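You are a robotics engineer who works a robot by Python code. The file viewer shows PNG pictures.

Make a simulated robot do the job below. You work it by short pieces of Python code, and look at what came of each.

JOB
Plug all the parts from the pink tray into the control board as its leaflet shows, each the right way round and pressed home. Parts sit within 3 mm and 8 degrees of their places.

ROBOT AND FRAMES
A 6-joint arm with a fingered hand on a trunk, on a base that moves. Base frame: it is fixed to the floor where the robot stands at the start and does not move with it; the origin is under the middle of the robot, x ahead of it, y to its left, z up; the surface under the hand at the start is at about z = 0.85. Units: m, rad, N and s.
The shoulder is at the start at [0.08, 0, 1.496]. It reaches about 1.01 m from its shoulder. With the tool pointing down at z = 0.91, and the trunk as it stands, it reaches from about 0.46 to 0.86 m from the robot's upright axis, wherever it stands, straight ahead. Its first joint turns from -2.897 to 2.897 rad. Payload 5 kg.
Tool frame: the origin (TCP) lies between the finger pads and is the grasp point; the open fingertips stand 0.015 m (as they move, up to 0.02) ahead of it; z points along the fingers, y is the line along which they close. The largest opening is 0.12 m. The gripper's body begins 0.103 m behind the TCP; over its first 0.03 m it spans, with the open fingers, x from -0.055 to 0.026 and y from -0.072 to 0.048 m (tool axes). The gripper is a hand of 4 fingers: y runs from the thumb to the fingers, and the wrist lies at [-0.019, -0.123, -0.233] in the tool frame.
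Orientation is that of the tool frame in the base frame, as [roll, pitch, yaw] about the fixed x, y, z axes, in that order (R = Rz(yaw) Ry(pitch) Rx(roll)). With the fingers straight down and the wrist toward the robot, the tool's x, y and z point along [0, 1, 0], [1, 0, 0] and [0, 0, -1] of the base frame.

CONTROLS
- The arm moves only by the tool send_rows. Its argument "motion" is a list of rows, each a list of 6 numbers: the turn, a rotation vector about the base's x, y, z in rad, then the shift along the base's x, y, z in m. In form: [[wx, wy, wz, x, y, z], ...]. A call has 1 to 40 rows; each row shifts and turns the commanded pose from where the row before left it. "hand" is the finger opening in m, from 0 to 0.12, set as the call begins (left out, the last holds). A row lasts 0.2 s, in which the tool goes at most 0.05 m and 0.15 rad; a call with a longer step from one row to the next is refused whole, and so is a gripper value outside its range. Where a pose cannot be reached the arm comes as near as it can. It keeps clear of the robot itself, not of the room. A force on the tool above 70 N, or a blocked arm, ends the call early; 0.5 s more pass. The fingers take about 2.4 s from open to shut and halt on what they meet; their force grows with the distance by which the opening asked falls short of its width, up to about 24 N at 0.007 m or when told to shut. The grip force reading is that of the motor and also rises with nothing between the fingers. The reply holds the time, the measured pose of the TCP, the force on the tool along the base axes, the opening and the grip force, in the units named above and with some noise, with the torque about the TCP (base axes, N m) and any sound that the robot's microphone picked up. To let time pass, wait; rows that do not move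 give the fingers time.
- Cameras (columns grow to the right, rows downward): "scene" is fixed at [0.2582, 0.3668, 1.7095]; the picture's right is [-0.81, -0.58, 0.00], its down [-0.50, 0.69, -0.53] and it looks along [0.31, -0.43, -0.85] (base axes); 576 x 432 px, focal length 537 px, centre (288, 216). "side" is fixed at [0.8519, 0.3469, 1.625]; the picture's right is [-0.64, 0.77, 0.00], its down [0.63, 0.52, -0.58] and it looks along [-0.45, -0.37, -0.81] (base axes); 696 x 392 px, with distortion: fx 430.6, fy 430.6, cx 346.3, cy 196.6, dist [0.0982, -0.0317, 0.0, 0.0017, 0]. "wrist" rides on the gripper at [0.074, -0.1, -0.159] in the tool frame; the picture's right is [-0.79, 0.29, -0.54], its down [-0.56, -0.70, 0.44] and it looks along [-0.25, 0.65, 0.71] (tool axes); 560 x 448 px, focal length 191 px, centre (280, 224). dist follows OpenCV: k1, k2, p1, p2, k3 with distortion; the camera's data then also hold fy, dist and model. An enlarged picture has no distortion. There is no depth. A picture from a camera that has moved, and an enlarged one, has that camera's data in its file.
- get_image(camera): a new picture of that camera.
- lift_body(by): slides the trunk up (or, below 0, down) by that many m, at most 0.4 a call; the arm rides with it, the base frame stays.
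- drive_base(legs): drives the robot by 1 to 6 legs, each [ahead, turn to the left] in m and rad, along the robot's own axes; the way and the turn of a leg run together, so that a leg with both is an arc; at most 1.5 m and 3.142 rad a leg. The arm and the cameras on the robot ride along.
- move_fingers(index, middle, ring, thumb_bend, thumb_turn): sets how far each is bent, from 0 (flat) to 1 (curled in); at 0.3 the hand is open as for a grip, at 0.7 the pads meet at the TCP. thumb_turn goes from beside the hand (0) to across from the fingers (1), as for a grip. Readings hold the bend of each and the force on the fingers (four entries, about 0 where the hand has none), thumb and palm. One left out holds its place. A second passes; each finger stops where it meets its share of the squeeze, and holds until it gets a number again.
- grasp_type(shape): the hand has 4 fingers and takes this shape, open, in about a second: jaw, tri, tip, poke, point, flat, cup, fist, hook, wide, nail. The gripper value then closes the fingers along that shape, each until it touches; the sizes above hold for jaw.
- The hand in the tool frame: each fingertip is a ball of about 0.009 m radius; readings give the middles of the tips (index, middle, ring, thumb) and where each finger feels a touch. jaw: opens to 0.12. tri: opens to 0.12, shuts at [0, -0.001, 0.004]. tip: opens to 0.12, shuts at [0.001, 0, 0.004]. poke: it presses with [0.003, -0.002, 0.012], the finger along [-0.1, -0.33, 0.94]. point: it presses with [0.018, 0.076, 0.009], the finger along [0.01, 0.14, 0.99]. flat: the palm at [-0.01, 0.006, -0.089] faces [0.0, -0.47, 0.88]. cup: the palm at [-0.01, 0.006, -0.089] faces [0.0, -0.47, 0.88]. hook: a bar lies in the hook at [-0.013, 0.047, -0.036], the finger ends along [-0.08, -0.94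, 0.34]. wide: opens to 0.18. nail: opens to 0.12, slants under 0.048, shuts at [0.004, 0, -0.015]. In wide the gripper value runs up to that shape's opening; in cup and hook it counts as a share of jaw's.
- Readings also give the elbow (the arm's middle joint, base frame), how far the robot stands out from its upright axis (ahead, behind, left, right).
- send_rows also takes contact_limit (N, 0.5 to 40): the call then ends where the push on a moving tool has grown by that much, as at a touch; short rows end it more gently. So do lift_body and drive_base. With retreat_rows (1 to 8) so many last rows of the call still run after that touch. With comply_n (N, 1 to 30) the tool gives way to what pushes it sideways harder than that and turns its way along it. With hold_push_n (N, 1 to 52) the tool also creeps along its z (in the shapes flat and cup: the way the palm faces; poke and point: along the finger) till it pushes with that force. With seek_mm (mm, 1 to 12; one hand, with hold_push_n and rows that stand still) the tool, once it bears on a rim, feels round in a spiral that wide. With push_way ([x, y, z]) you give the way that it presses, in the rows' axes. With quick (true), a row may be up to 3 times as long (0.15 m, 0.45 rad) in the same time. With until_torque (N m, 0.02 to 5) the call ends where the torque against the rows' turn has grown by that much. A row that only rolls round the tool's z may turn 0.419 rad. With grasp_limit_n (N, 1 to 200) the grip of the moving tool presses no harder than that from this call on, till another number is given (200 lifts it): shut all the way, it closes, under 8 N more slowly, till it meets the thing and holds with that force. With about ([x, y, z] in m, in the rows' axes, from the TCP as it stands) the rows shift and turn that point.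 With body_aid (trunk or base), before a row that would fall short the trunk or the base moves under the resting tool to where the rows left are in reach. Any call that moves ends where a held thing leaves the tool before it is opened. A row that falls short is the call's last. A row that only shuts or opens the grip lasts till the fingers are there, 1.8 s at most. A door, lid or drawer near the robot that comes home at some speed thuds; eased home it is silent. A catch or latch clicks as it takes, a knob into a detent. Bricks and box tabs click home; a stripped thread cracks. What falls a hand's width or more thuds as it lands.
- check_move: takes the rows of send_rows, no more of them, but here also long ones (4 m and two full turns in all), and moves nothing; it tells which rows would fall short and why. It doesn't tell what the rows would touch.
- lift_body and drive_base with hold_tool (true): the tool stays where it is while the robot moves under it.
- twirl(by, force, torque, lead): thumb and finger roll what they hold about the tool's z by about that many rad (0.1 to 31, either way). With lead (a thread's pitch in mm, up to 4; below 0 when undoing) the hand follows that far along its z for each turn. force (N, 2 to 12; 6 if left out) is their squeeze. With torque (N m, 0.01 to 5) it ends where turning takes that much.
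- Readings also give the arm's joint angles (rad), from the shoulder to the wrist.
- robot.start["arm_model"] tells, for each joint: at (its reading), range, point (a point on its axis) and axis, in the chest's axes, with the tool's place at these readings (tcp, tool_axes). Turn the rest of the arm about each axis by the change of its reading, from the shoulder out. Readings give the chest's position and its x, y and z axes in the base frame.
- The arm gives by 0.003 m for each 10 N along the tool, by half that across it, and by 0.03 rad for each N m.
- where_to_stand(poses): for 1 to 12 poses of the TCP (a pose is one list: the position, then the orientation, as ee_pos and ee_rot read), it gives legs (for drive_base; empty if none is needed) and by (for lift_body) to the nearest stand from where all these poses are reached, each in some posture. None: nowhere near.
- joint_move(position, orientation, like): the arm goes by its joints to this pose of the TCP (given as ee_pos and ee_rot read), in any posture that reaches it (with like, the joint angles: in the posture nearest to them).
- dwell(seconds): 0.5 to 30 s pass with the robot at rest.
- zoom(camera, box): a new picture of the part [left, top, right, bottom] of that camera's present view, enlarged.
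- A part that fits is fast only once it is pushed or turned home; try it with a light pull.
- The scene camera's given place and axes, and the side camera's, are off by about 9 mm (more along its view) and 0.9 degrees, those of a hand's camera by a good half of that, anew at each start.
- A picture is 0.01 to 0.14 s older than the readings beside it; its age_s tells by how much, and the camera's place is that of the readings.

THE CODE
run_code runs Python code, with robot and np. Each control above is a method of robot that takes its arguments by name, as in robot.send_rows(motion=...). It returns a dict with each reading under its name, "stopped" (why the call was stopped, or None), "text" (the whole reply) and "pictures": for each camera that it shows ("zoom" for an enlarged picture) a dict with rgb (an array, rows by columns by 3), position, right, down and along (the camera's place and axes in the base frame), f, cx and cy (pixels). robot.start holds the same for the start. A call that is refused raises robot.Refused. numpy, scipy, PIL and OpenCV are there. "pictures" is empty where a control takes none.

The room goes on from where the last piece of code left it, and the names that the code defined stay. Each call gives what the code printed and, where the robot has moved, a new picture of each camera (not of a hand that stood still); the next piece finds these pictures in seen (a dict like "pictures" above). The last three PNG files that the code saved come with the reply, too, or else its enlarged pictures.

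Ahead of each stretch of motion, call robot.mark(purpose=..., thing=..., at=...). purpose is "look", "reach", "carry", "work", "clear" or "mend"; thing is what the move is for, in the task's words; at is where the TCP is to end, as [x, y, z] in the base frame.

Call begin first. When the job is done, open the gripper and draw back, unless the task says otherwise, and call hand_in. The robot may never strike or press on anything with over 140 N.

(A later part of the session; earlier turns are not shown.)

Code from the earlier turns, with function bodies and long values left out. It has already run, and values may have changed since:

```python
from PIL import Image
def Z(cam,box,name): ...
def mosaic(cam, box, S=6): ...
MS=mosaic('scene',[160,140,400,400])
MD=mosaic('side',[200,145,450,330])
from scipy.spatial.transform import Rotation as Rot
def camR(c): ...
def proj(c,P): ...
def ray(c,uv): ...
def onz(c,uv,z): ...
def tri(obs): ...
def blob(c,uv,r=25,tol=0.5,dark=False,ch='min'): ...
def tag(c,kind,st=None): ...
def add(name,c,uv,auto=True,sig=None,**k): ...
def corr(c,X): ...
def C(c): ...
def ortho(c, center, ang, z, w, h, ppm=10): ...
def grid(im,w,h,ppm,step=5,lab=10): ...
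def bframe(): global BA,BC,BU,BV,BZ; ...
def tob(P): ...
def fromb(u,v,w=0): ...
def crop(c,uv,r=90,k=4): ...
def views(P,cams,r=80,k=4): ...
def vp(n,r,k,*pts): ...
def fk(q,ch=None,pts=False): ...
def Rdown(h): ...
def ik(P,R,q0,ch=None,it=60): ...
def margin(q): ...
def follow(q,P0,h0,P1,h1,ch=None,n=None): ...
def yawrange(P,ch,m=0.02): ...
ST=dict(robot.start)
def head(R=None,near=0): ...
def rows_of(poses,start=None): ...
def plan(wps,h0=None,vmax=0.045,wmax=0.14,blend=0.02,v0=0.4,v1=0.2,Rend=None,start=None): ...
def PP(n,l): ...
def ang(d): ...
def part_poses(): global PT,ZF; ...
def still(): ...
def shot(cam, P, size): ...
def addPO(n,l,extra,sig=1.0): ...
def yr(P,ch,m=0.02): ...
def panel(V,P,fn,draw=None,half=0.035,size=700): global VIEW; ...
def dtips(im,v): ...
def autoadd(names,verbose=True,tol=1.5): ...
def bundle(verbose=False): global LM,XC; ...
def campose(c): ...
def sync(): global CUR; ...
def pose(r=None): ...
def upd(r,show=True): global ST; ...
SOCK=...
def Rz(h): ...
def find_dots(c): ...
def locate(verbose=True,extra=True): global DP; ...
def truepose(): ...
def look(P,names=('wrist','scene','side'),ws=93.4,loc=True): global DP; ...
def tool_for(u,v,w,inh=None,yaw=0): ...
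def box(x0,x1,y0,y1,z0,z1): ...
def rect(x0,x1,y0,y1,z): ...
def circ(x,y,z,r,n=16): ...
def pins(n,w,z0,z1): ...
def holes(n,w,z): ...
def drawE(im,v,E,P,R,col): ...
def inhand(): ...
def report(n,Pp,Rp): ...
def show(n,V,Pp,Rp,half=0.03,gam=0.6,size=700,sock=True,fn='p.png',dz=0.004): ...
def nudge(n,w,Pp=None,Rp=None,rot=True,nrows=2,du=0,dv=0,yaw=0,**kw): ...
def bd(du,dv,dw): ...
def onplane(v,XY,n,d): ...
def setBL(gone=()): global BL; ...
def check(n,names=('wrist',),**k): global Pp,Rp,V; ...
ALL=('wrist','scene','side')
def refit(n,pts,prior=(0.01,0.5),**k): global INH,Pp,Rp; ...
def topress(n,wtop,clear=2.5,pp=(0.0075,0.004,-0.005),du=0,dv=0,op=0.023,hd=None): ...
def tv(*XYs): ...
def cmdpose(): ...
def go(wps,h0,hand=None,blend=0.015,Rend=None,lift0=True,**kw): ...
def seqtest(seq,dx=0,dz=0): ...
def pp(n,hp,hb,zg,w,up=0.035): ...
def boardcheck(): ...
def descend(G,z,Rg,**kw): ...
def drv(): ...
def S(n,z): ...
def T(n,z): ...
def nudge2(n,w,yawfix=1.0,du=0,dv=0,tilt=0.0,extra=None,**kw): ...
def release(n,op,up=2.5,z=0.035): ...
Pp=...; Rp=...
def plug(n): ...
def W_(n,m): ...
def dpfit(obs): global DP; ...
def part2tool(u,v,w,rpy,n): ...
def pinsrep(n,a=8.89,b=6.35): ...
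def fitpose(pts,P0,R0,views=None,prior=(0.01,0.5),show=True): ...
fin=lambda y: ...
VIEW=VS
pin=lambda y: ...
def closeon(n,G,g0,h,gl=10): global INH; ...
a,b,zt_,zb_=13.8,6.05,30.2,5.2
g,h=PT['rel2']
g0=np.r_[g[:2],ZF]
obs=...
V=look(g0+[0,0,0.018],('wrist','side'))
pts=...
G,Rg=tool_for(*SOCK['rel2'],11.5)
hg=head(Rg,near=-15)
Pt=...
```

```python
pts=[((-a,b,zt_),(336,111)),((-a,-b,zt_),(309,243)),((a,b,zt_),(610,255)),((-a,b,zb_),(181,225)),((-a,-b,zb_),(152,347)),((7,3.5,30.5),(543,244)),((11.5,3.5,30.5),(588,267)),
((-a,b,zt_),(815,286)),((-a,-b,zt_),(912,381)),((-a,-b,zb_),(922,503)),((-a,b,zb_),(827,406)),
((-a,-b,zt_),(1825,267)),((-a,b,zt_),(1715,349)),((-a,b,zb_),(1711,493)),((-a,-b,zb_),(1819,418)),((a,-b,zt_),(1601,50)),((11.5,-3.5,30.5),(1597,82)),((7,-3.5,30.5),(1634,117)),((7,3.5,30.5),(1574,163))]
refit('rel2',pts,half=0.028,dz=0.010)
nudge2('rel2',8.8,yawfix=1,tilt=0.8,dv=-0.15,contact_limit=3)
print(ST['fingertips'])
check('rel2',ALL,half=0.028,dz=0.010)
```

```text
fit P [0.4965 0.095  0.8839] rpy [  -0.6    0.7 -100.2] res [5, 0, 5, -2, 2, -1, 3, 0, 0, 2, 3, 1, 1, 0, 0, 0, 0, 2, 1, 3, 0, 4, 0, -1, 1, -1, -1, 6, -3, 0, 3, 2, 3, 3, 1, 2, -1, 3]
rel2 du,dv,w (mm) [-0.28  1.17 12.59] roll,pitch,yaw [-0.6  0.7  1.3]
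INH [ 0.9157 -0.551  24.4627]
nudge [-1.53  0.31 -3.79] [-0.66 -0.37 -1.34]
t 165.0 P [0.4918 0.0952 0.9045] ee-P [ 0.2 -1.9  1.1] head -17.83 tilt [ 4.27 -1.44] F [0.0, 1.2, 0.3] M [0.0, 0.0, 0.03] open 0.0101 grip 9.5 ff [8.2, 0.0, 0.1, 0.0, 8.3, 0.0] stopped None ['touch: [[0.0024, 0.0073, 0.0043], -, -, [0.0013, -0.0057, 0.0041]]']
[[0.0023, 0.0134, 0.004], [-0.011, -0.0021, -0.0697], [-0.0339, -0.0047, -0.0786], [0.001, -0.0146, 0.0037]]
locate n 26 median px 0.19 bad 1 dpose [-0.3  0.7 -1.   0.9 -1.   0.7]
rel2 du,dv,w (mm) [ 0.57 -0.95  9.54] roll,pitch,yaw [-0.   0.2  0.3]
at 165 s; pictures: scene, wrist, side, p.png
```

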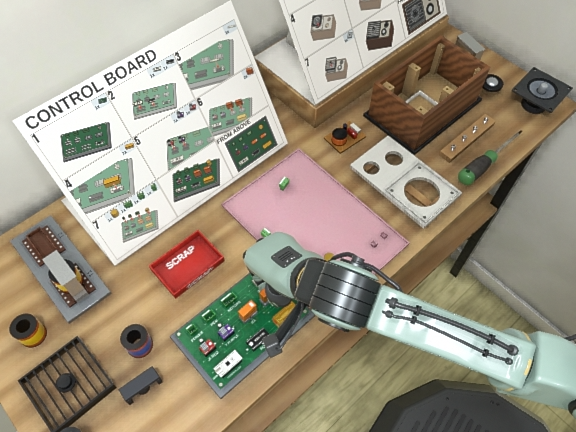

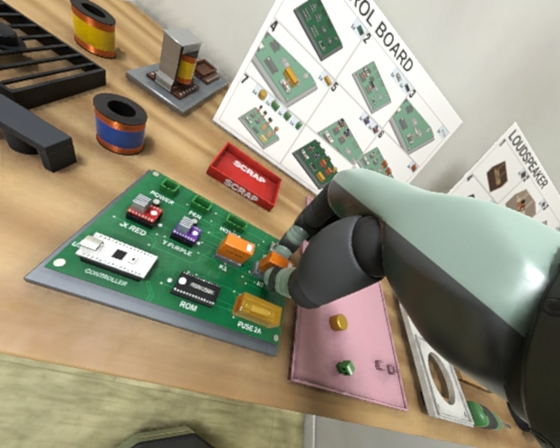

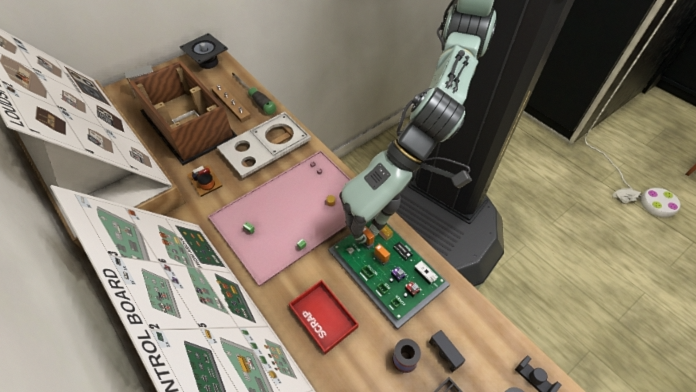

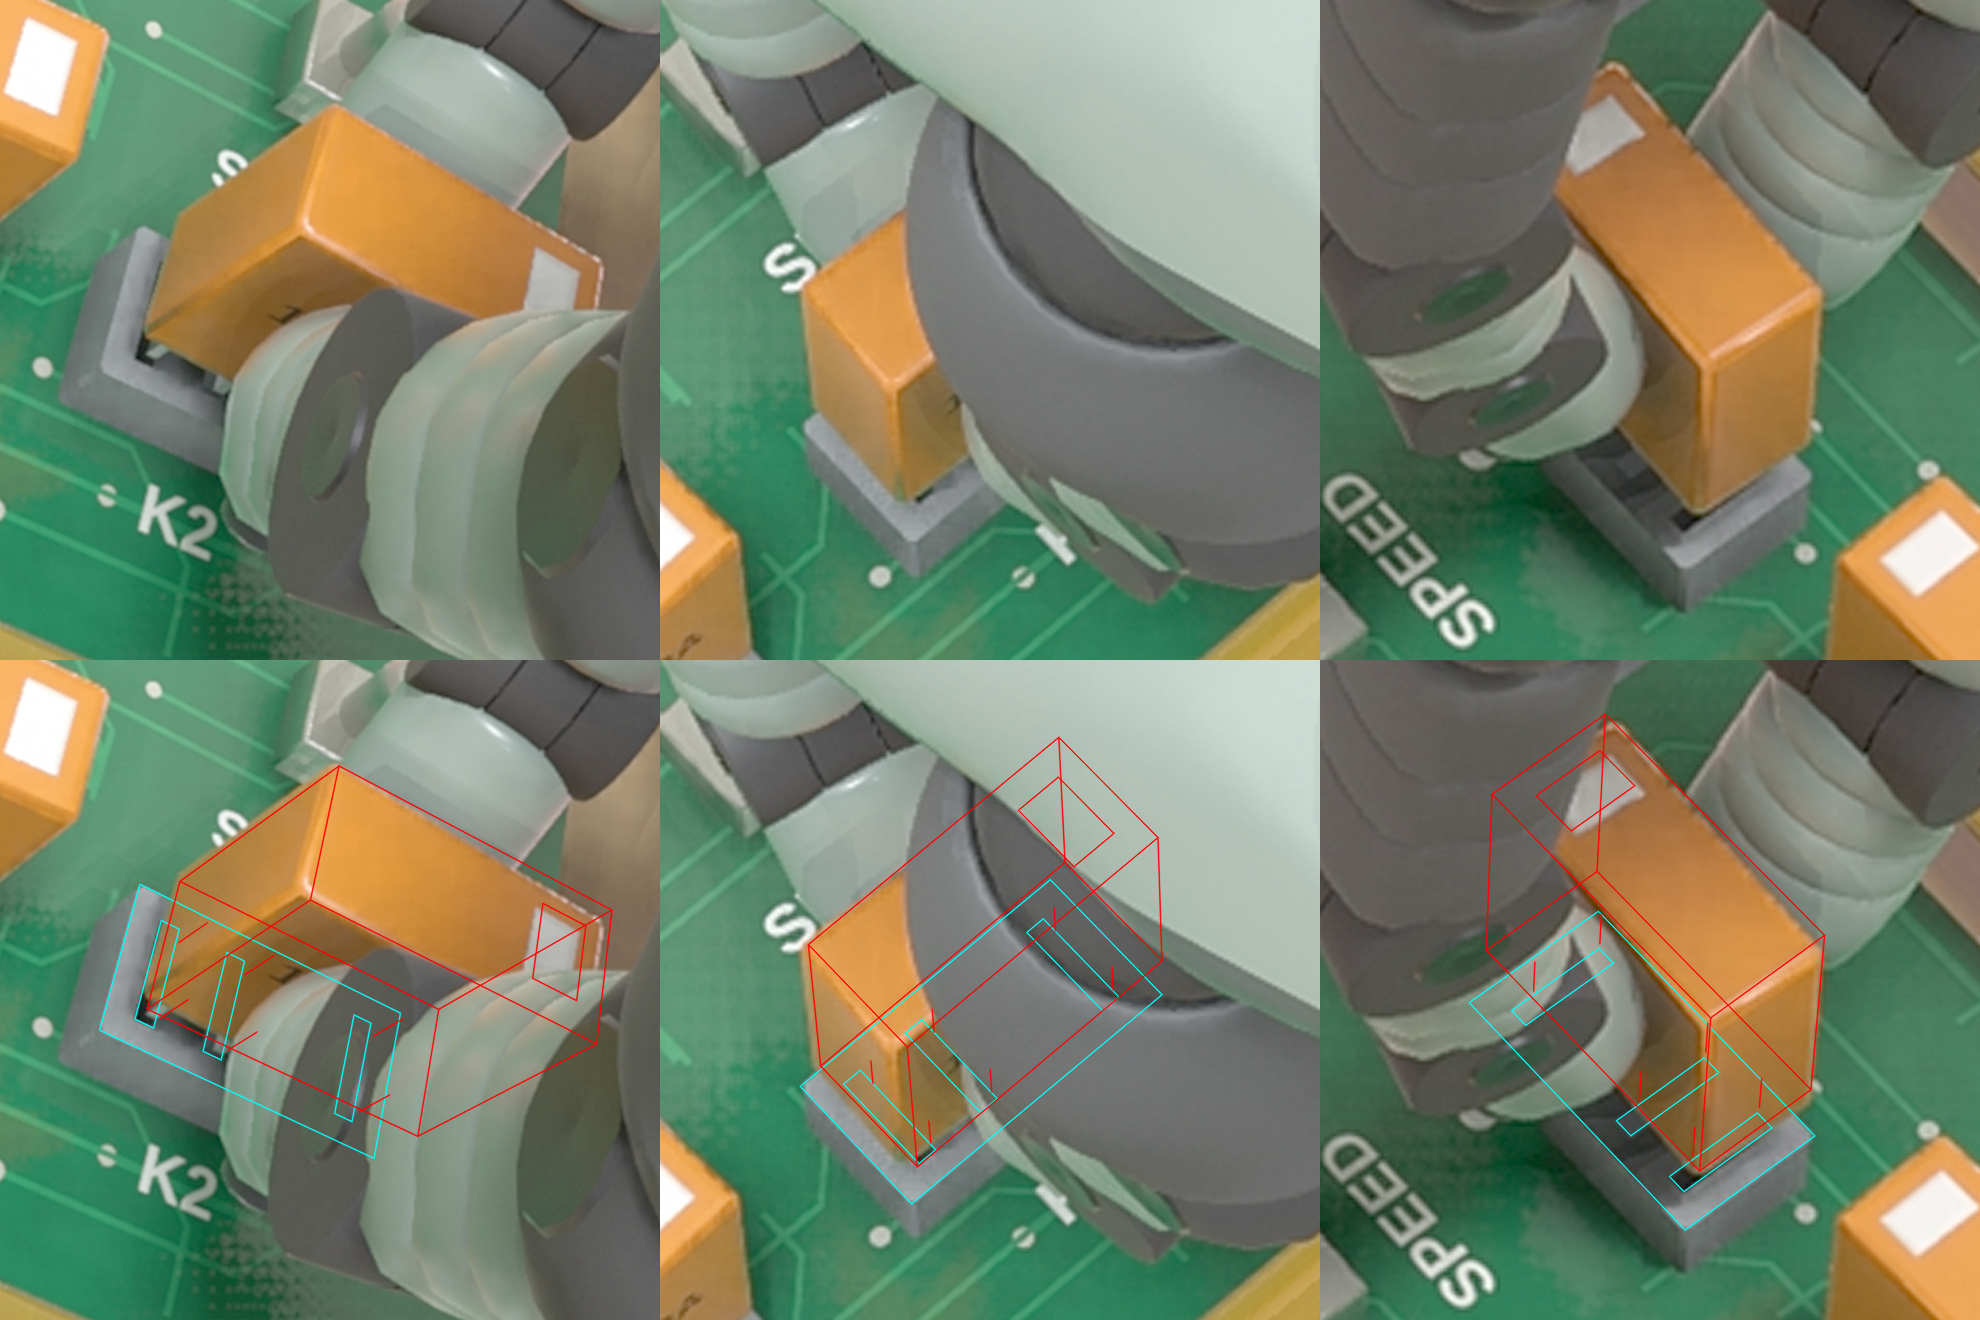

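```python
pts=[((-a,b,zt_),(333,105)),((-a,-b,zt_),(302,235)),((a,b,zt_),(604,261)),((-a,b,zb_),(178,215)),((-a,-b,zb_),(146,336)),((7,3.5,30.5),(535,247)),((11.5,3.5,30.5),(580,272)),
((-a,b,zt_),(803,288)),((-a,-b,zt_),(896,388)),((-a,-b,zb_),(904,503)),((-a,b,zb_),(812,407)),
((-a,-b,zt_),(1821,288)),((-a,b,zt_),(1705,367)),((-a,b,zb_),(1701,514)),((-a,-b,zb_),(1812,440)),((a,-b,zt_),(1612,61)),((11.5,-3.5,30.5),(1610,95)),((7,-3.5,30.5),(1645,133)),((7,3.5,30.5),(1580,176))]
refit('rel2',pts,half=0.028,dz=0.010);pinsrep('rel2',10.5,3.75)
e=tob(Pp)-[*SOCK['rel2'],0];ang=Rot.from_matrix(Rz(np.degrees(BA)).T@Rp).as_euler('xyz',degrees=True)
ps=[part2tool(e[0]*0.1,e[1]*0.1-0.1,max(e[2]-0.5,8.7),ang*[0.6,0.6,0.1],'rel2'),part2tool(0,-0.15,8.0,ang*[0.5,0.5,0],'rel2'),part2tool(0,-0.15,6.3,ang*[0.5,0.5,0],'rel2')]
robot.mark(purpose='work',thing='relay K2',at=(ps[-1][0]-[0,0,0.0035]).tolist())
upd(robot.send_rows(motion=rows_of(ps,truepose()),contact_limit=7))
print(ST['fingertips'])
check('rel2',ALL,half=0.028,dz=0.012)
```

```text
fit P [0.4944 0.0954 0.8805] rpy [   0.2    0.6 -103.6] res [2, 0, 0, -4, -3, -3, 0, 2, -5, 1, 1, -1, -2, -1, 2, -3, 0, 0, 1, 4, 3, -2, 2, 0, 4, -4, -2, 2, -2, 1, 5, 3, 0, 0, -2, -1, -2, -1]
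rel2 du,dv,w (mm) [-0.2  -0.93  9.22] roll,pitch,yaw [ 0.2  0.6 -2. ]
INH [ 1.6886 -0.6343 24.7723]
[[-0.07, -0.57, 9.34], [-0.33, -0.56, 9.31], [-0.08, -1.29, 9.13], [-0.34, -1.29, 9.11]]
t 166.1 P [0.4941 0.0945 0.9031] ee-P [-1.9  0.6  1.7] head -16.34 tilt [ 4.37 -2.03] F [-0.6, 0.8, 3.0] M [0.03, -0.03, -0.02] open 0.0101 grip 10.0 ff [8.8, 0.0, 0.0, 0.0, 8.9, 0.0] stopped None ['touch: [[0.0012, 0.0066, 0.0032], -, -, [0.0007, -0.0058, 0.0043]]']
[[0.0023, 0.0134, 0.004], [-0.011, -0.0021, -0.0697], [-0.0339, -0.0047, -0.0786], [0.0012, -0.0132, 0.0029]]
locate n 25 median px 0.15 bad 2 dpose [-0.7  2.1 -0.1 -1.1 -0.2  0.3]
rel2 du,dv,w (mm) [-0.11 -0.59  7.34] roll,pitch,yaw [ 0.3 -0.1 -0.5]
at 166 s; pictures: scene, wrist, side, p.png
```

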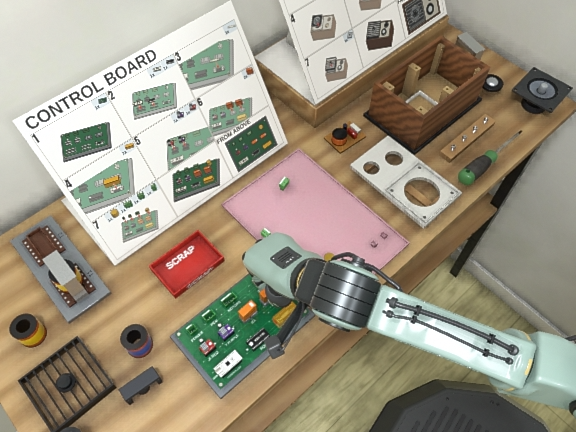

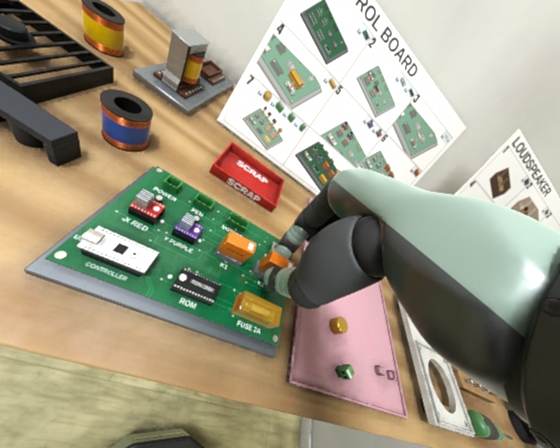

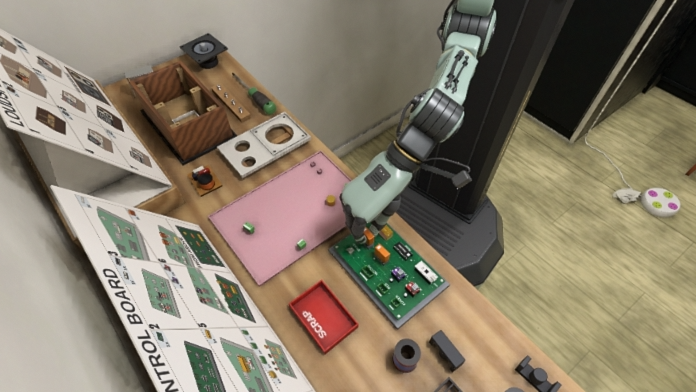

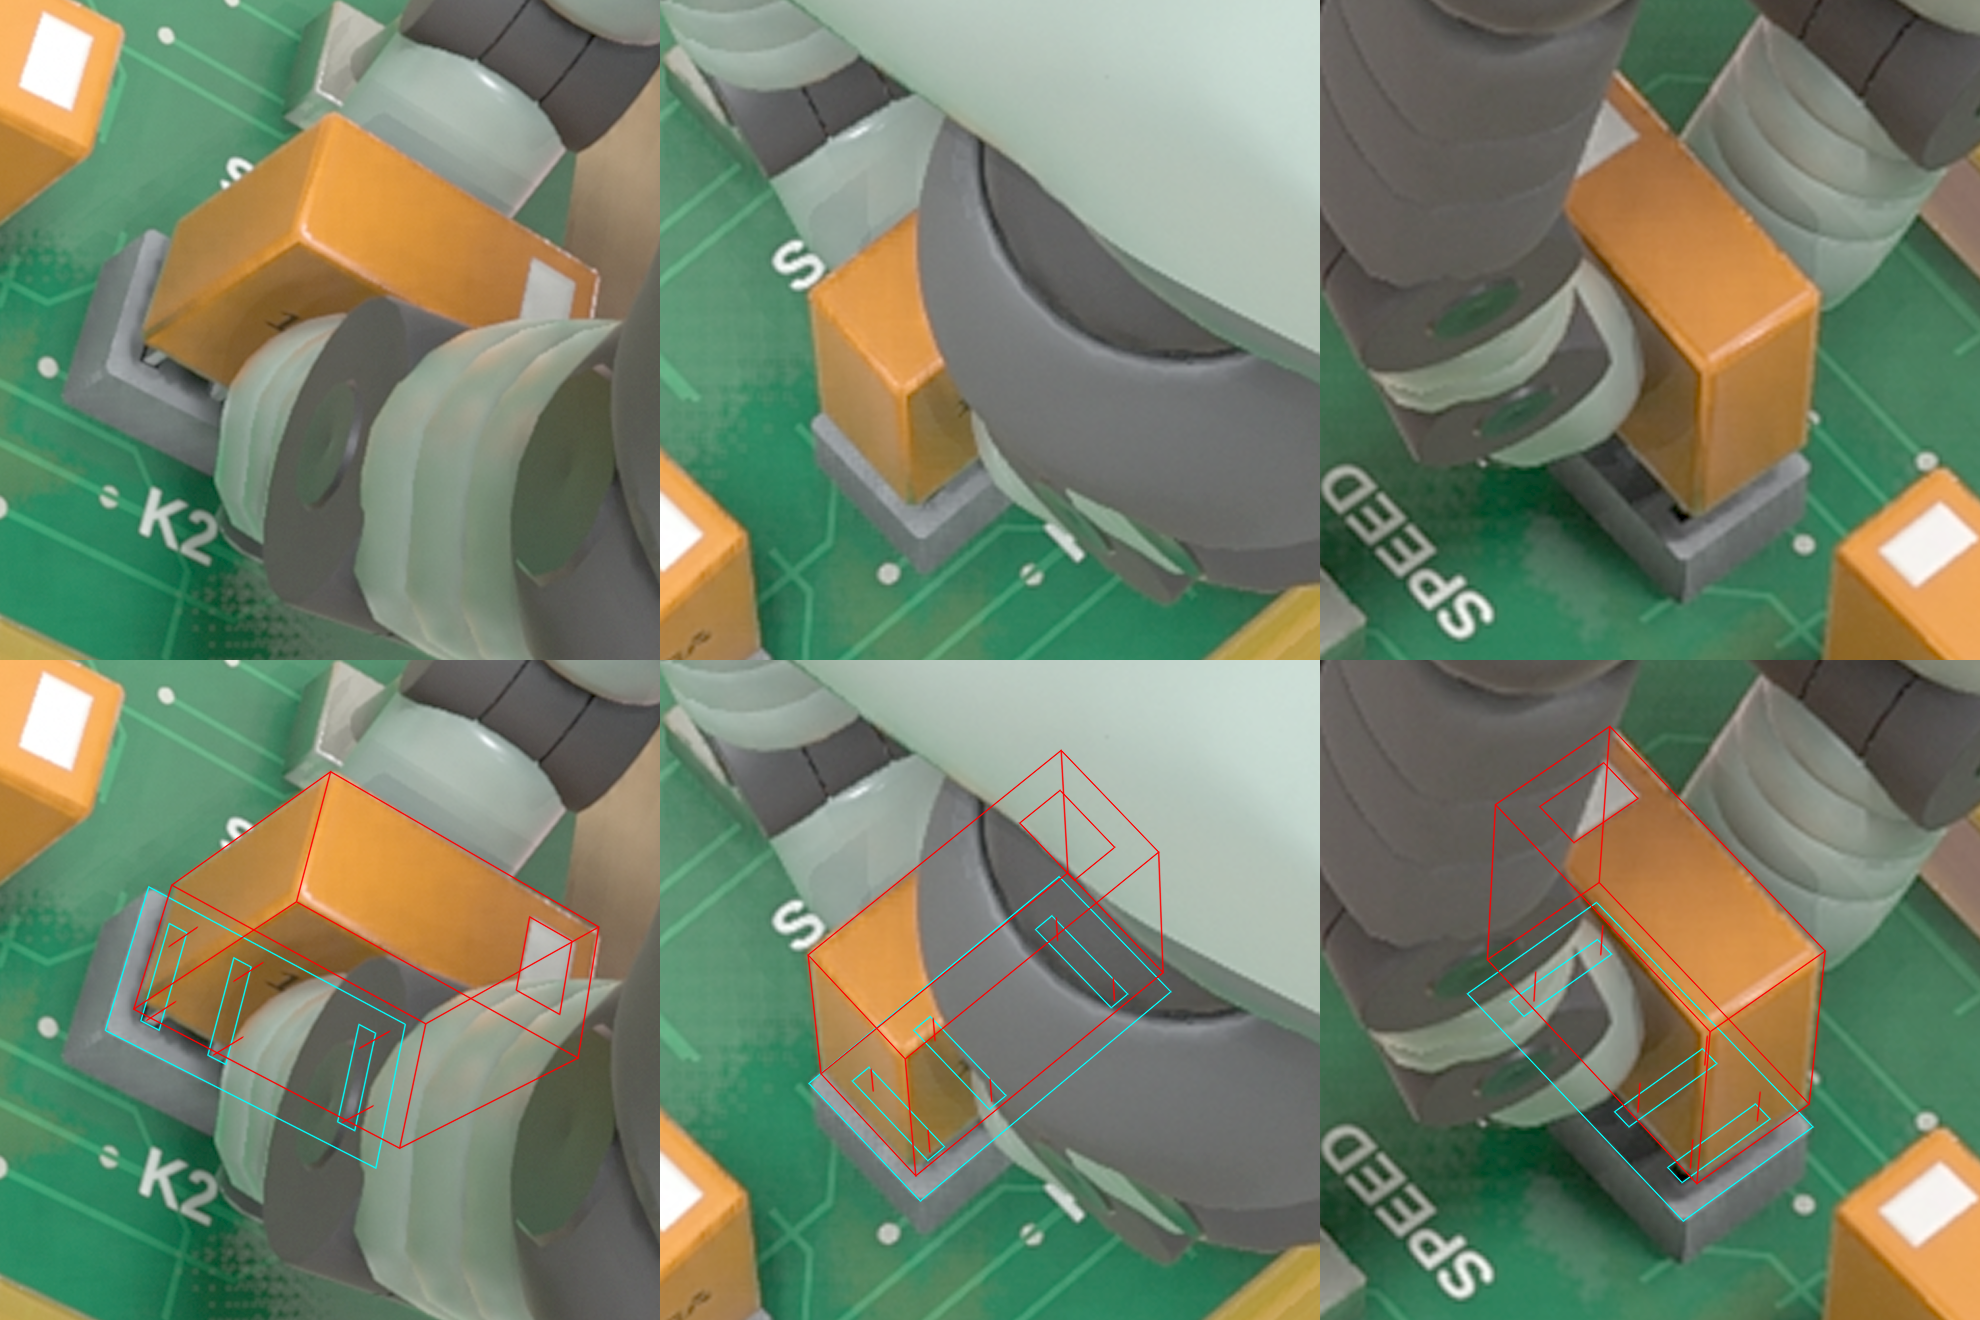

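```python
pts=[((-a,b,zt_),(332,113)),((-a,-b,zt_),(300,241)),((a,b,zt_),(599,270)),((-a,b,zb_),(177,221)),((-a,-b,zb_),(143,341)),((7,3.5,30.5),(531,257)),((11.5,3.5,30.5),(575,282)),
((-a,b,zt_),(809,294)),((-a,-b,zt_),(905,393)),((-a,-b,zb_),(912,507)),((-a,b,zb_),(819,410)),
((-a,-b,zt_),(1819,290)),((-a,b,zt_),(1704,369)),((-a,b,zb_),(1697,517)),((-a,-b,zb_),(1807,442)),((11.5,-3.5,30.5),(1606,100)),((7,-3.5,30.5),(1639,136))]
refit('rel2',pts,half=0.028,dz=0.010);pinsrep('rel2',10.5,3.75)
show('rel2',{'wrist':V['wrist']},Pp,Rp,half=0.018,size=900,dz=0.002)
```

```text
fit P [0.4949 0.0953 0.879 ] rpy [   0.6    0.2 -102.6] res [3, 0, 1, -3, -1, -1, 0, 1, -4, 1, 2, 0, 0, -1, 2, -2, -1, 1, 0, 2, 2, -1, 2, 0, 5, -2, -1, 2, -2, 1, -1, 0, 0, 0]
rel2 du,dv,w (mm) [-0.27 -0.43  7.71] roll,pitch,yaw [ 0.6  0.2 -1. ]
INH [ 1.8564 -0.4617 24.4133]
[[-0.2, -0.25, 7.78], [-0.33, -0.25, 7.71], [-0.2, -0.62, 7.71], [-0.33, -0.62, 7.63]]
at 166 s; pictures: p.png
```

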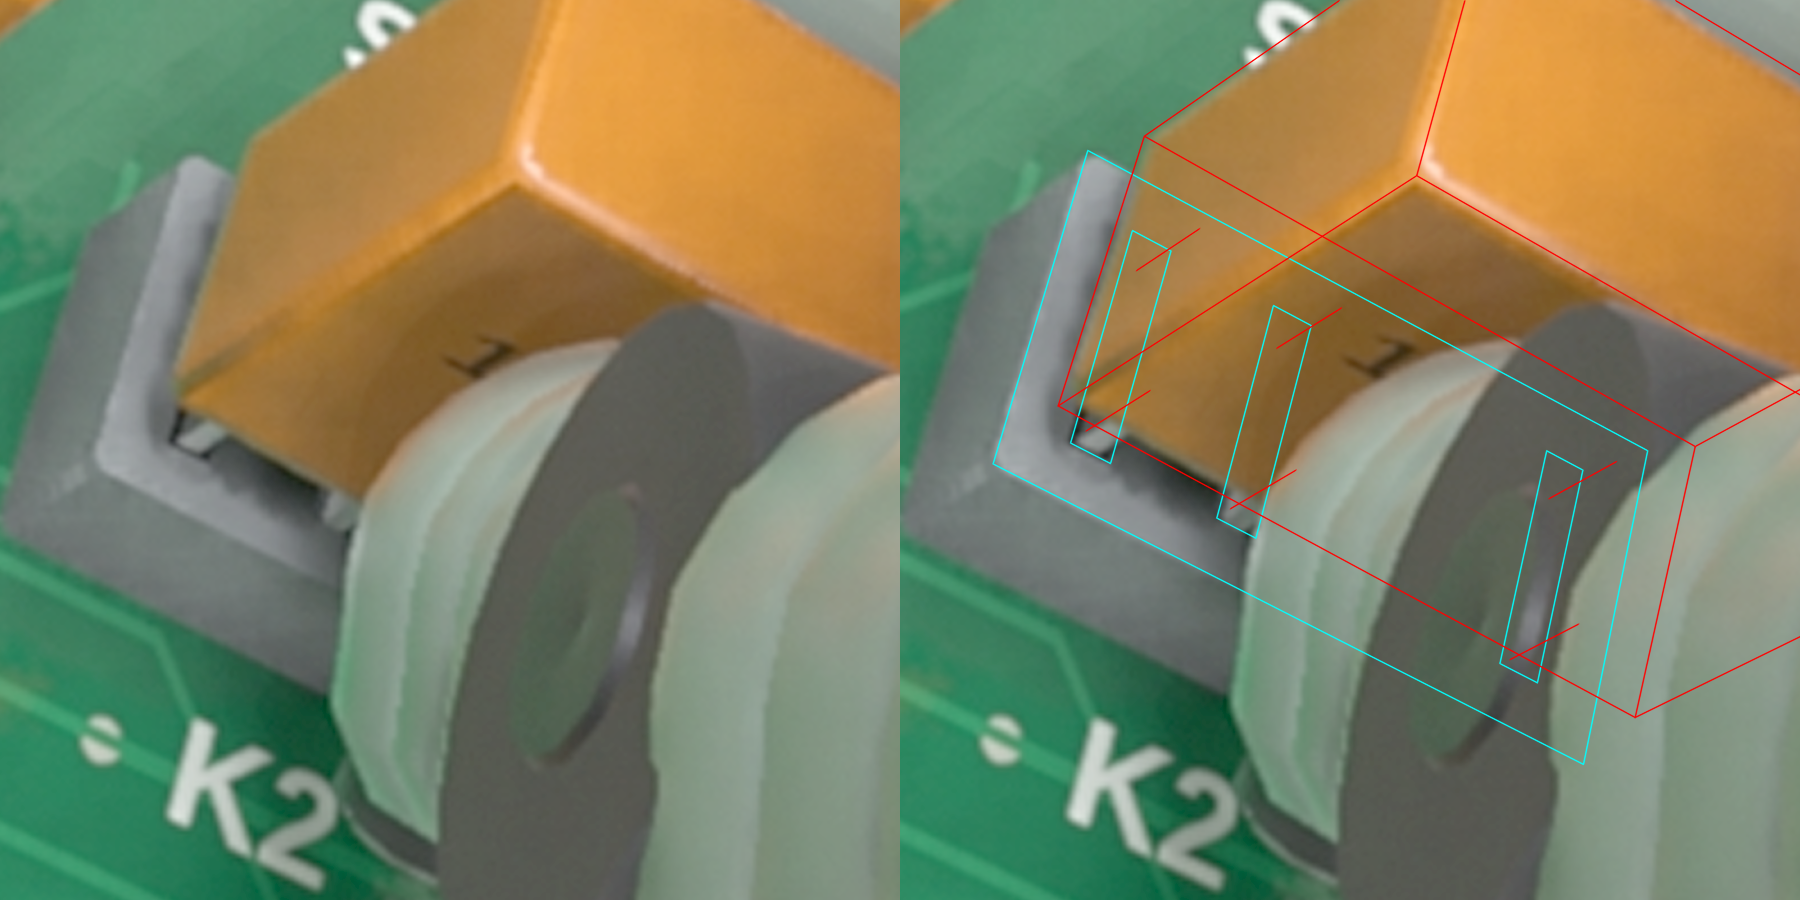

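```python
r1=bd(0.1,0.5,0.6);r1[2]=np.radians(1.0)
upd(robot.send_rows(motion=[r1,bd(0,0,-1.5),bd(0,0,-2),bd(0,0,-2.5),bd(0,0,-2.5),bd(0,0,-2),bd(0,0,-1.5),bd(0,0,-1)],contact_limit=20,grasp_limit_n=17))
print(ST['fingertips'])
check('rel2',ALL,half=0.028,dz=0.014)
```

```text
t 167.9 P [0.494  0.0952 0.8969] ee-P [ 0.4 -0.4  1.9] head -15.36 tilt [ 4.8  -1.58] F [-2.6, 1.9, 14.9] M [0.04, 0.0, 0.01] open 0.0105 grip 17.2 ff [16.4, 0.1, 0.1, 0.1, 19.4, 0.0] stopped None ['touch: [[0.0022, 0.0072, 0.0038], -, -, [0.0009, -0.0054, 0.0038]]', 'heard: snap']
[[0.0022, 0.0121, 0.004], [-0.011, -0.0021, -0.0697], [-0.0339, -0.0047, -0.0786], [-0.0001, -0.0125, 0.0043]]
locate n 26 median px 0.21 bad 1 dpose [-3.5  2.4  0.6  0.2 -1.   0.5]
rel2 du,dv,w (mm) [-0.52  0.89  1.67] roll,pitch,yaw [0.9 0.5 0. ]
at 168 s; pictures: scene, wrist, side, p.png
```

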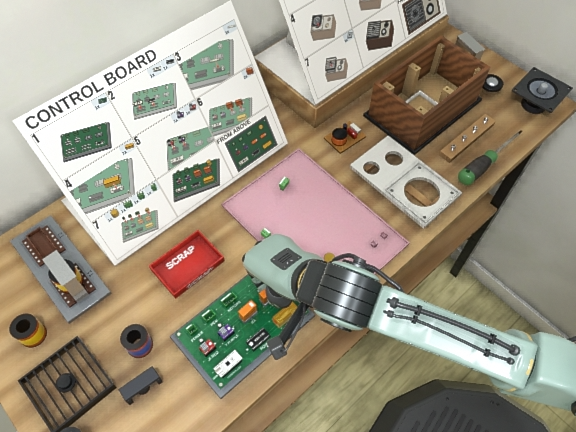

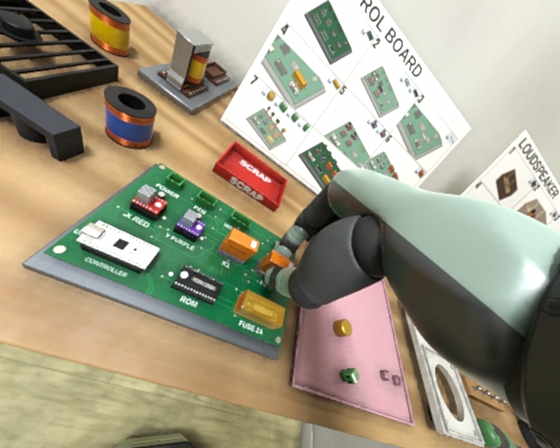

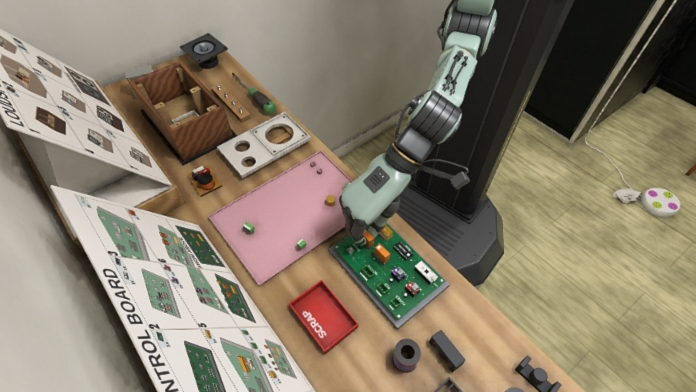

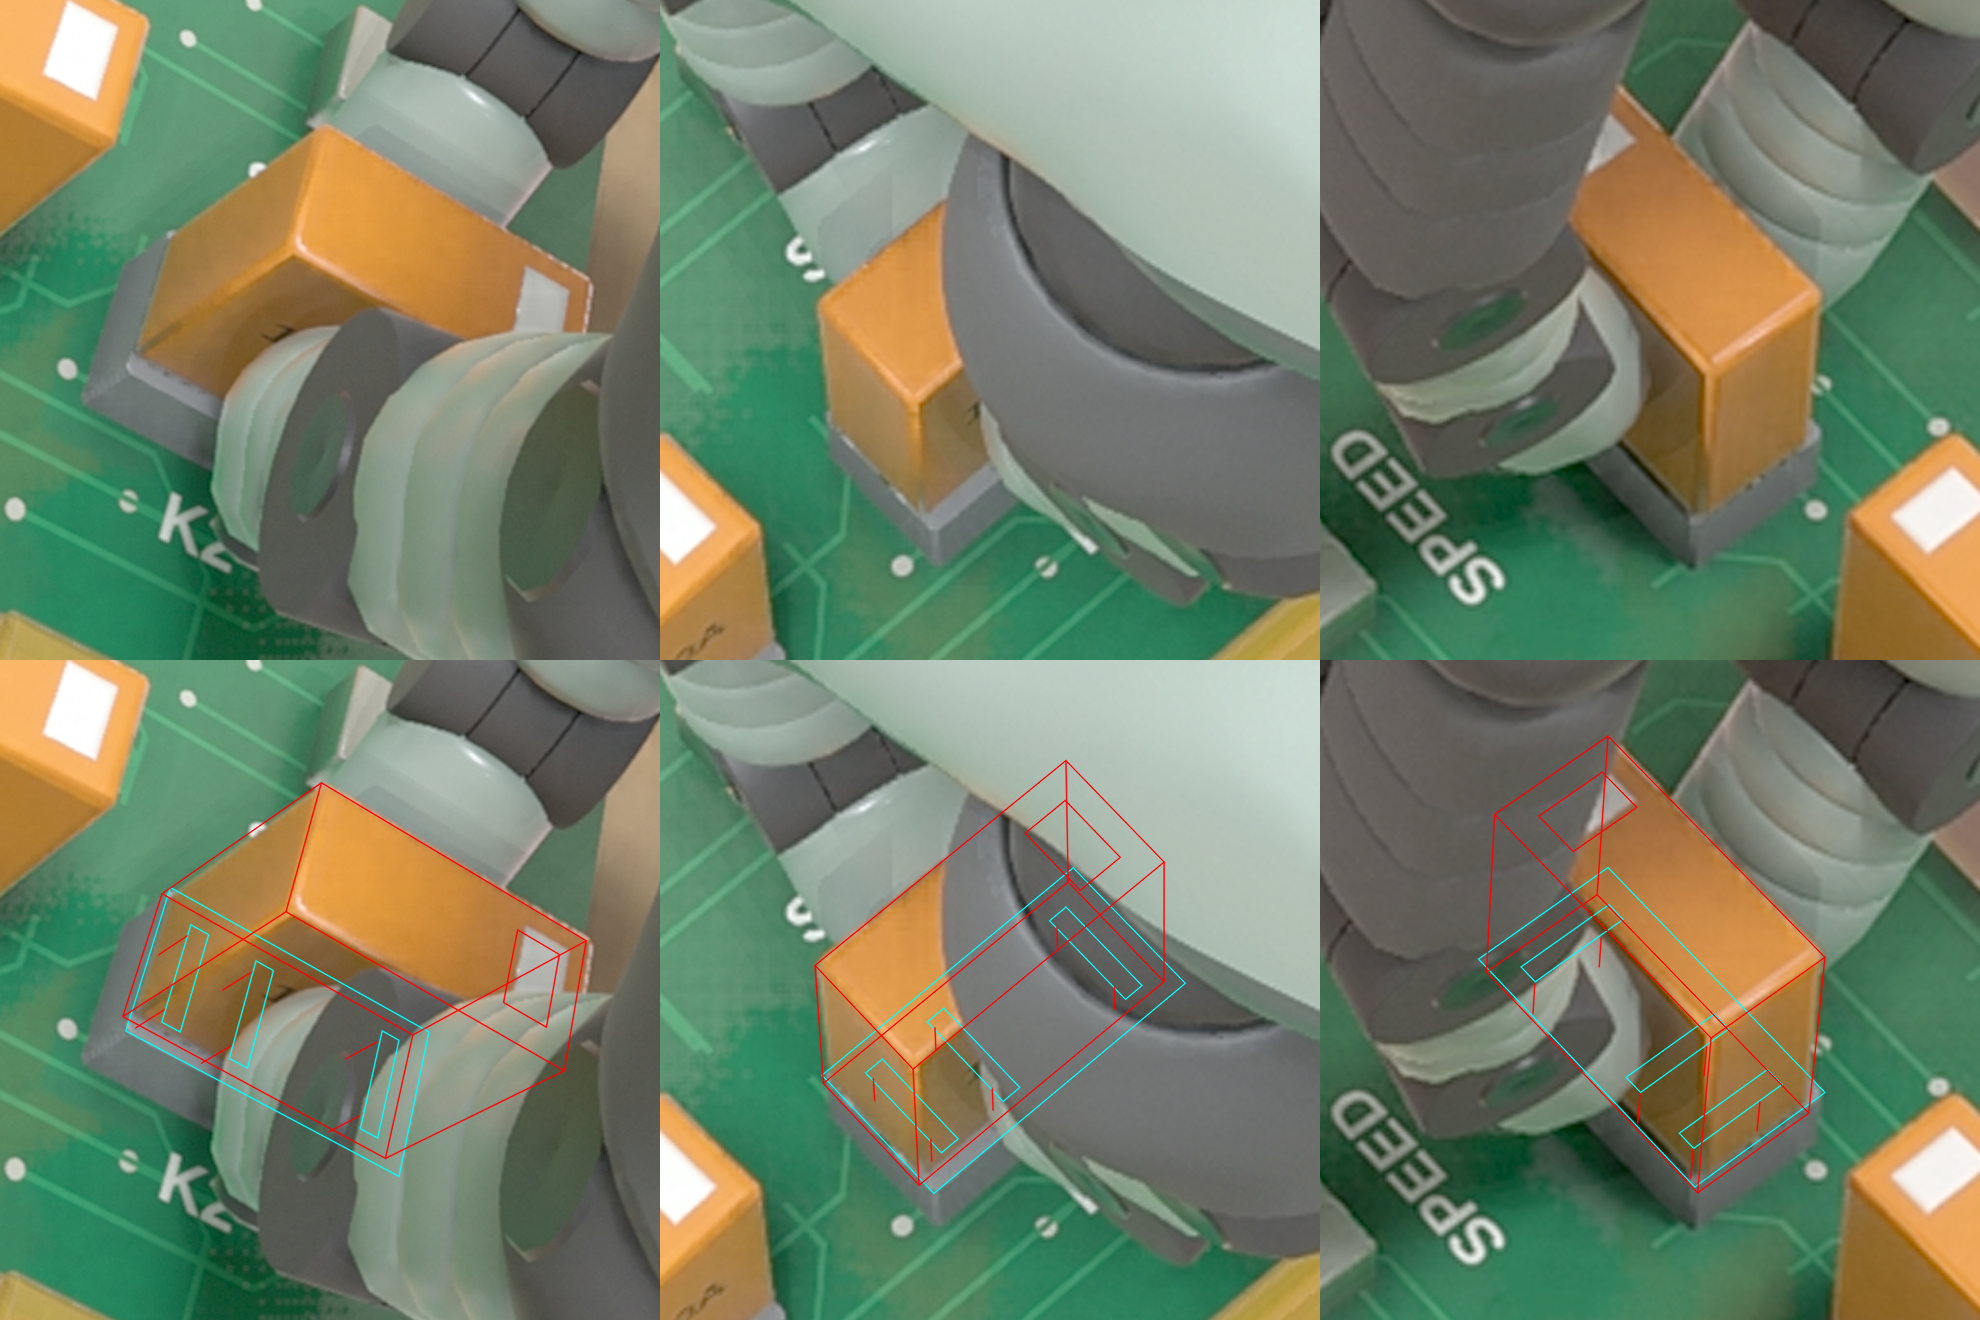

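```python
ims=[]
for M_ in (MS,MD):
    ims.append(np.hstack([grid((255*(ortho(M_,fromb(*SOCK[n]),BA,fromb(0,0,z_)[2],w_,24,19)/255.)**0.55).astype(np.uint8),w_,24,19,step=2,lab=4) for n,z_,w_ in (('p2',10,22),('p3',10,26),('p4',10,32),('knob',15.5,24))]))
Image.fromarray(np.vstack(ims)).save('p.png')
outs=[]
for n in ('p4','p3'):
    g,h=PT[n];P_=np.r_[g[:2],ZF]
    V_=look(P_+[0,0,0.01],('scene','side'),loc=False)
    show(n,V_,P_,Rz(h),half=0.019,size=500,sock=False,dz=0.01,fn='q.png');outs.append(np.array(Image.open('q.png')))
Image.fromarray(np.hstack(outs)).save('q.png')
```

```text
at 168 s; pictures: p.png, q.png
```

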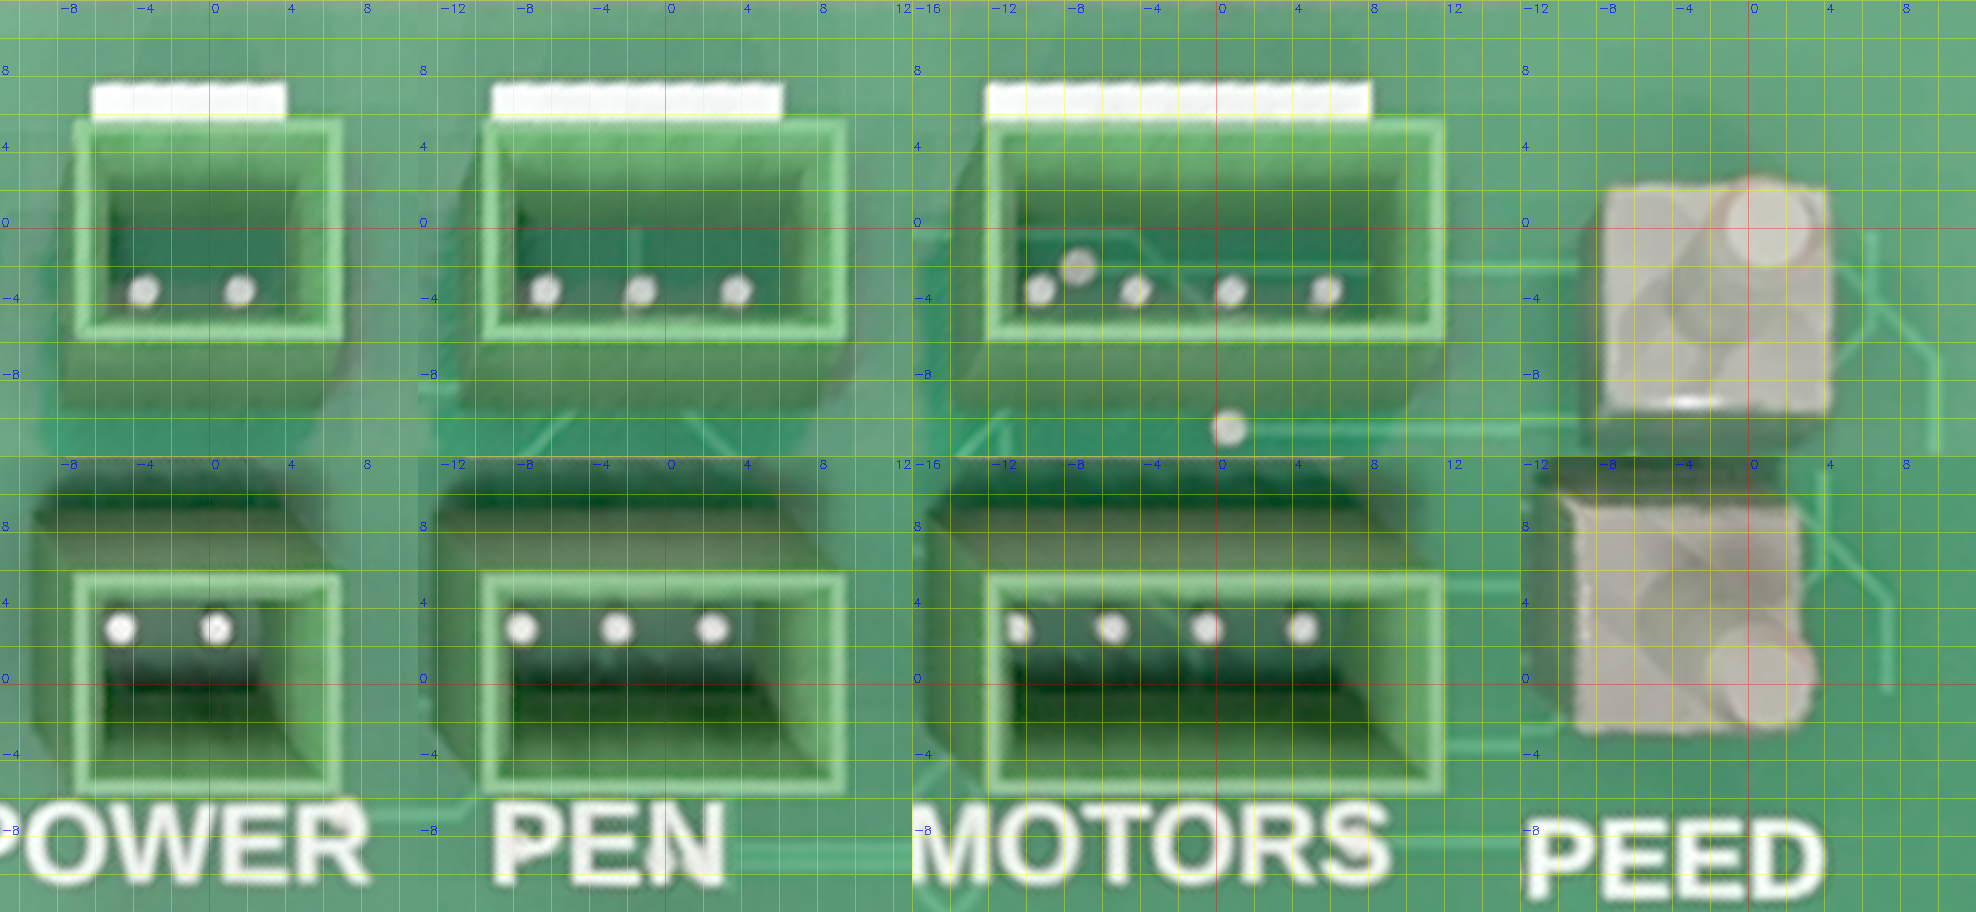

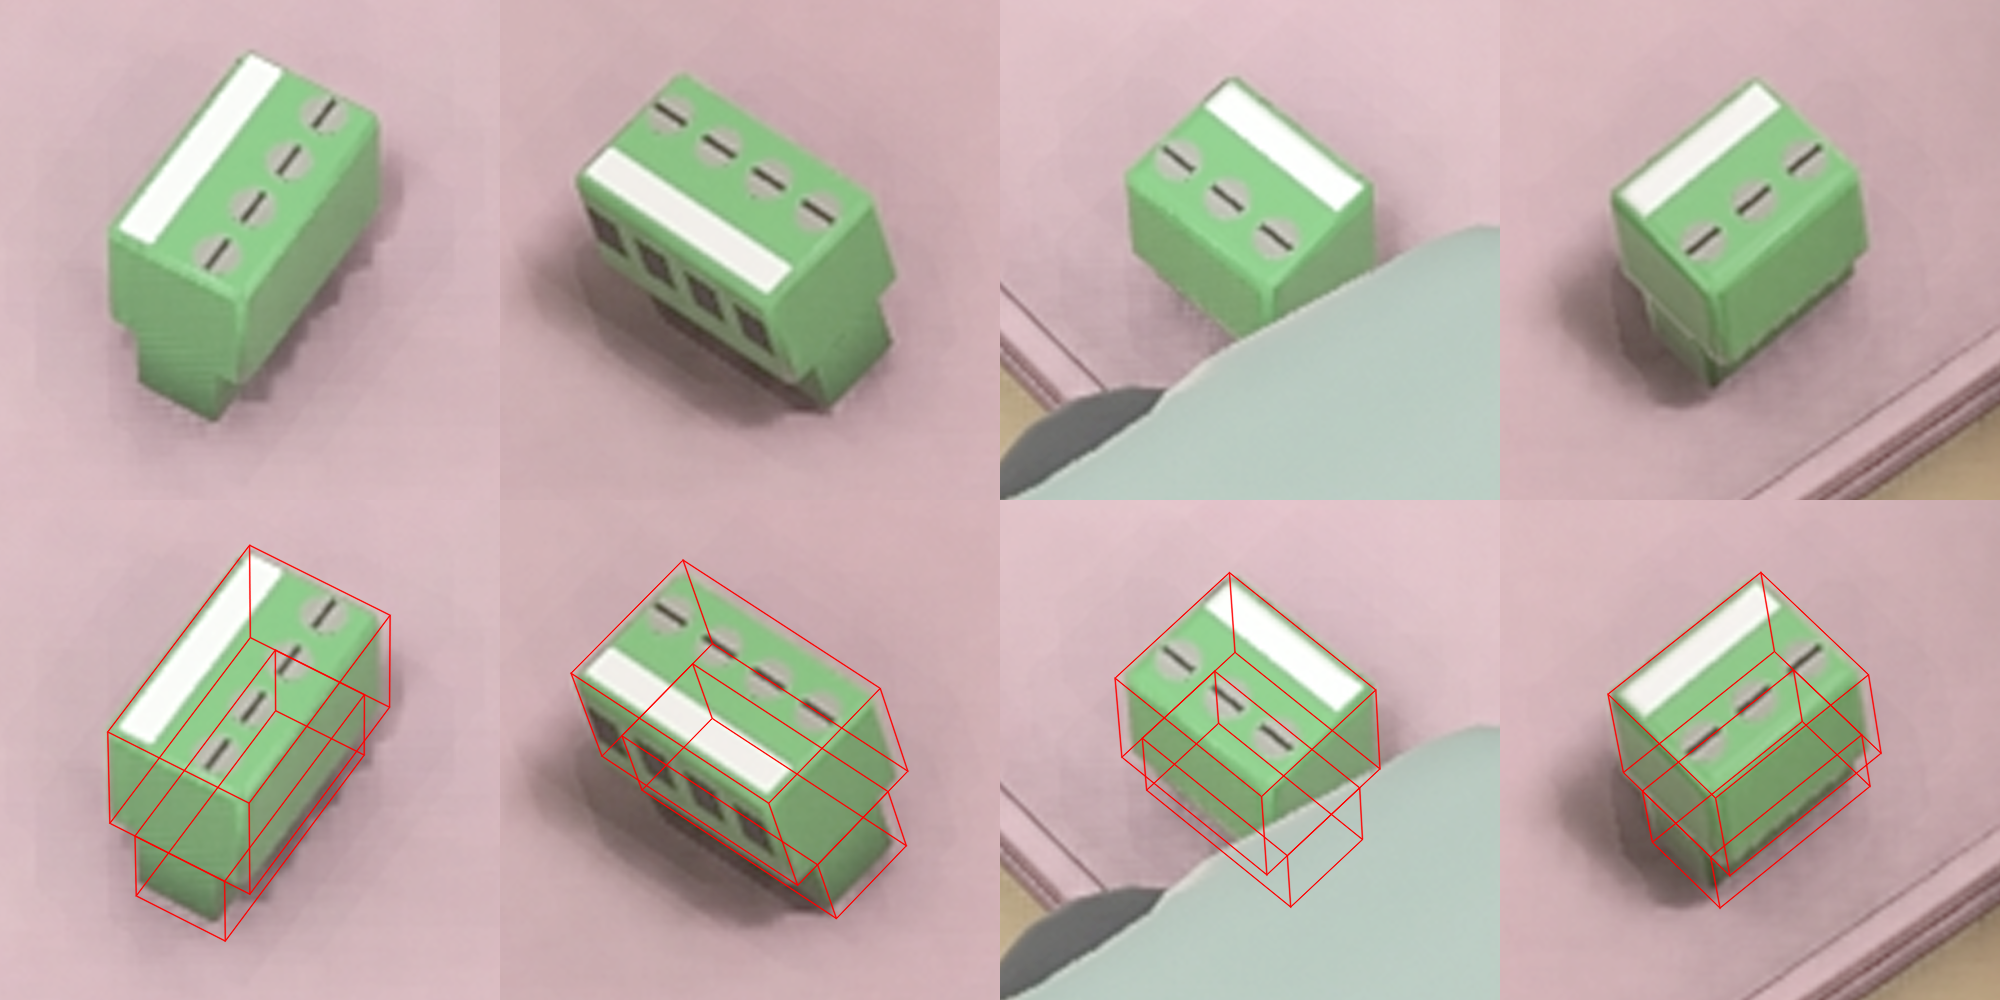

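```python
n='p4';g,h=PT[n];P_=np.r_[g[:2],ZF];R_=Rz(h)
V_=look(P_+[0,0,0.01],('scene','side'),loc=False);show(n,V_,P_,R_,half=0.019,size=500,sock=False,dz=0.01,fn='q.png')
for nm,a_,b_ in [('s',(323,114),(669,114)),('s',(289,159),(719,147)),('s',(253,207),(769,179)),('s',(216,254),(818,212)),('st',(251,52),(586,177)),('st',(282,71),(613,148)),('st',(120,232),(767,294)),('st',(152,246),(793,268)),
  ('top',(243,297),(875,201)),('bb',(241,380),(897,277)),('bb',(111,319),(797,380)),('base0',(217,421),(893,343)),('base0',(139,381),(829,407)),('base1',(219,376),(880,297)),('base1',(137,332),(814,367))]:
    P,e=tv(a_,b_);print(nm,(R_.T@(P-P_)*1000).round(2),np.round(e,1))
def tri_o(n,z,a_,b_):
    o=[]
    for M_,q in ((MS,a_),(MD,b_)):
        o.append((C(M_),proj(C(M_),fromb(SOCK[n][0]+q[0],SOCK[n][1]+q[1],z))))
    P,e=tri(o);return tob(P).round(2)
print(tri_o('knob',15.5,(1.05,0.15),(1.0,0.4)),tri_o('knob',15.5,(-1.6,-3.7),(-3.2,3.4)))
print('pin',tri_o('p3',10,(-1.3,-3.35),(-2.55,2.9)))
```

```text
s [ 7.53 -1.92 20.2 ] [0. 0.]
s [ 2.49 -1.93 20.18] [0.1 0.1]
s [-2.68 -1.95 20.22] [0. 0.]
s [-7.81 -1.86 20.26] [0. 0.]
st [ 9.34  5.78 19.99] [0.3 0.3]
st [ 9.11  2.79 20.22] [0.1 0.1]
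st [-9.38  5.61 19.66] [0.1 0.1]
st [-9.42  2.8  19.82] [0. 0.]
top [-9.97 -5.42 19.5 ] [0.3 0.3]
bb [-9.93 -5.22  8.55] [0.2 0.2]
bb [-10.15   6.15   8.65] [0. 0.]
base0 [-9.91 -3.06  1.55] [0.1 0.1]
base0 [-9.72  4.03  1.39] [0. 0.]
base1 [-9.89 -3.33  7.87] [0. 0.]
base1 [-9.73  4.17  7.68] [0.1 0.1]
[65.14 40.28 15.17] [64.94 40.02  5.85]
pin [-35.05  43.97   1.46]
at 168 s; pictures: q.png
```

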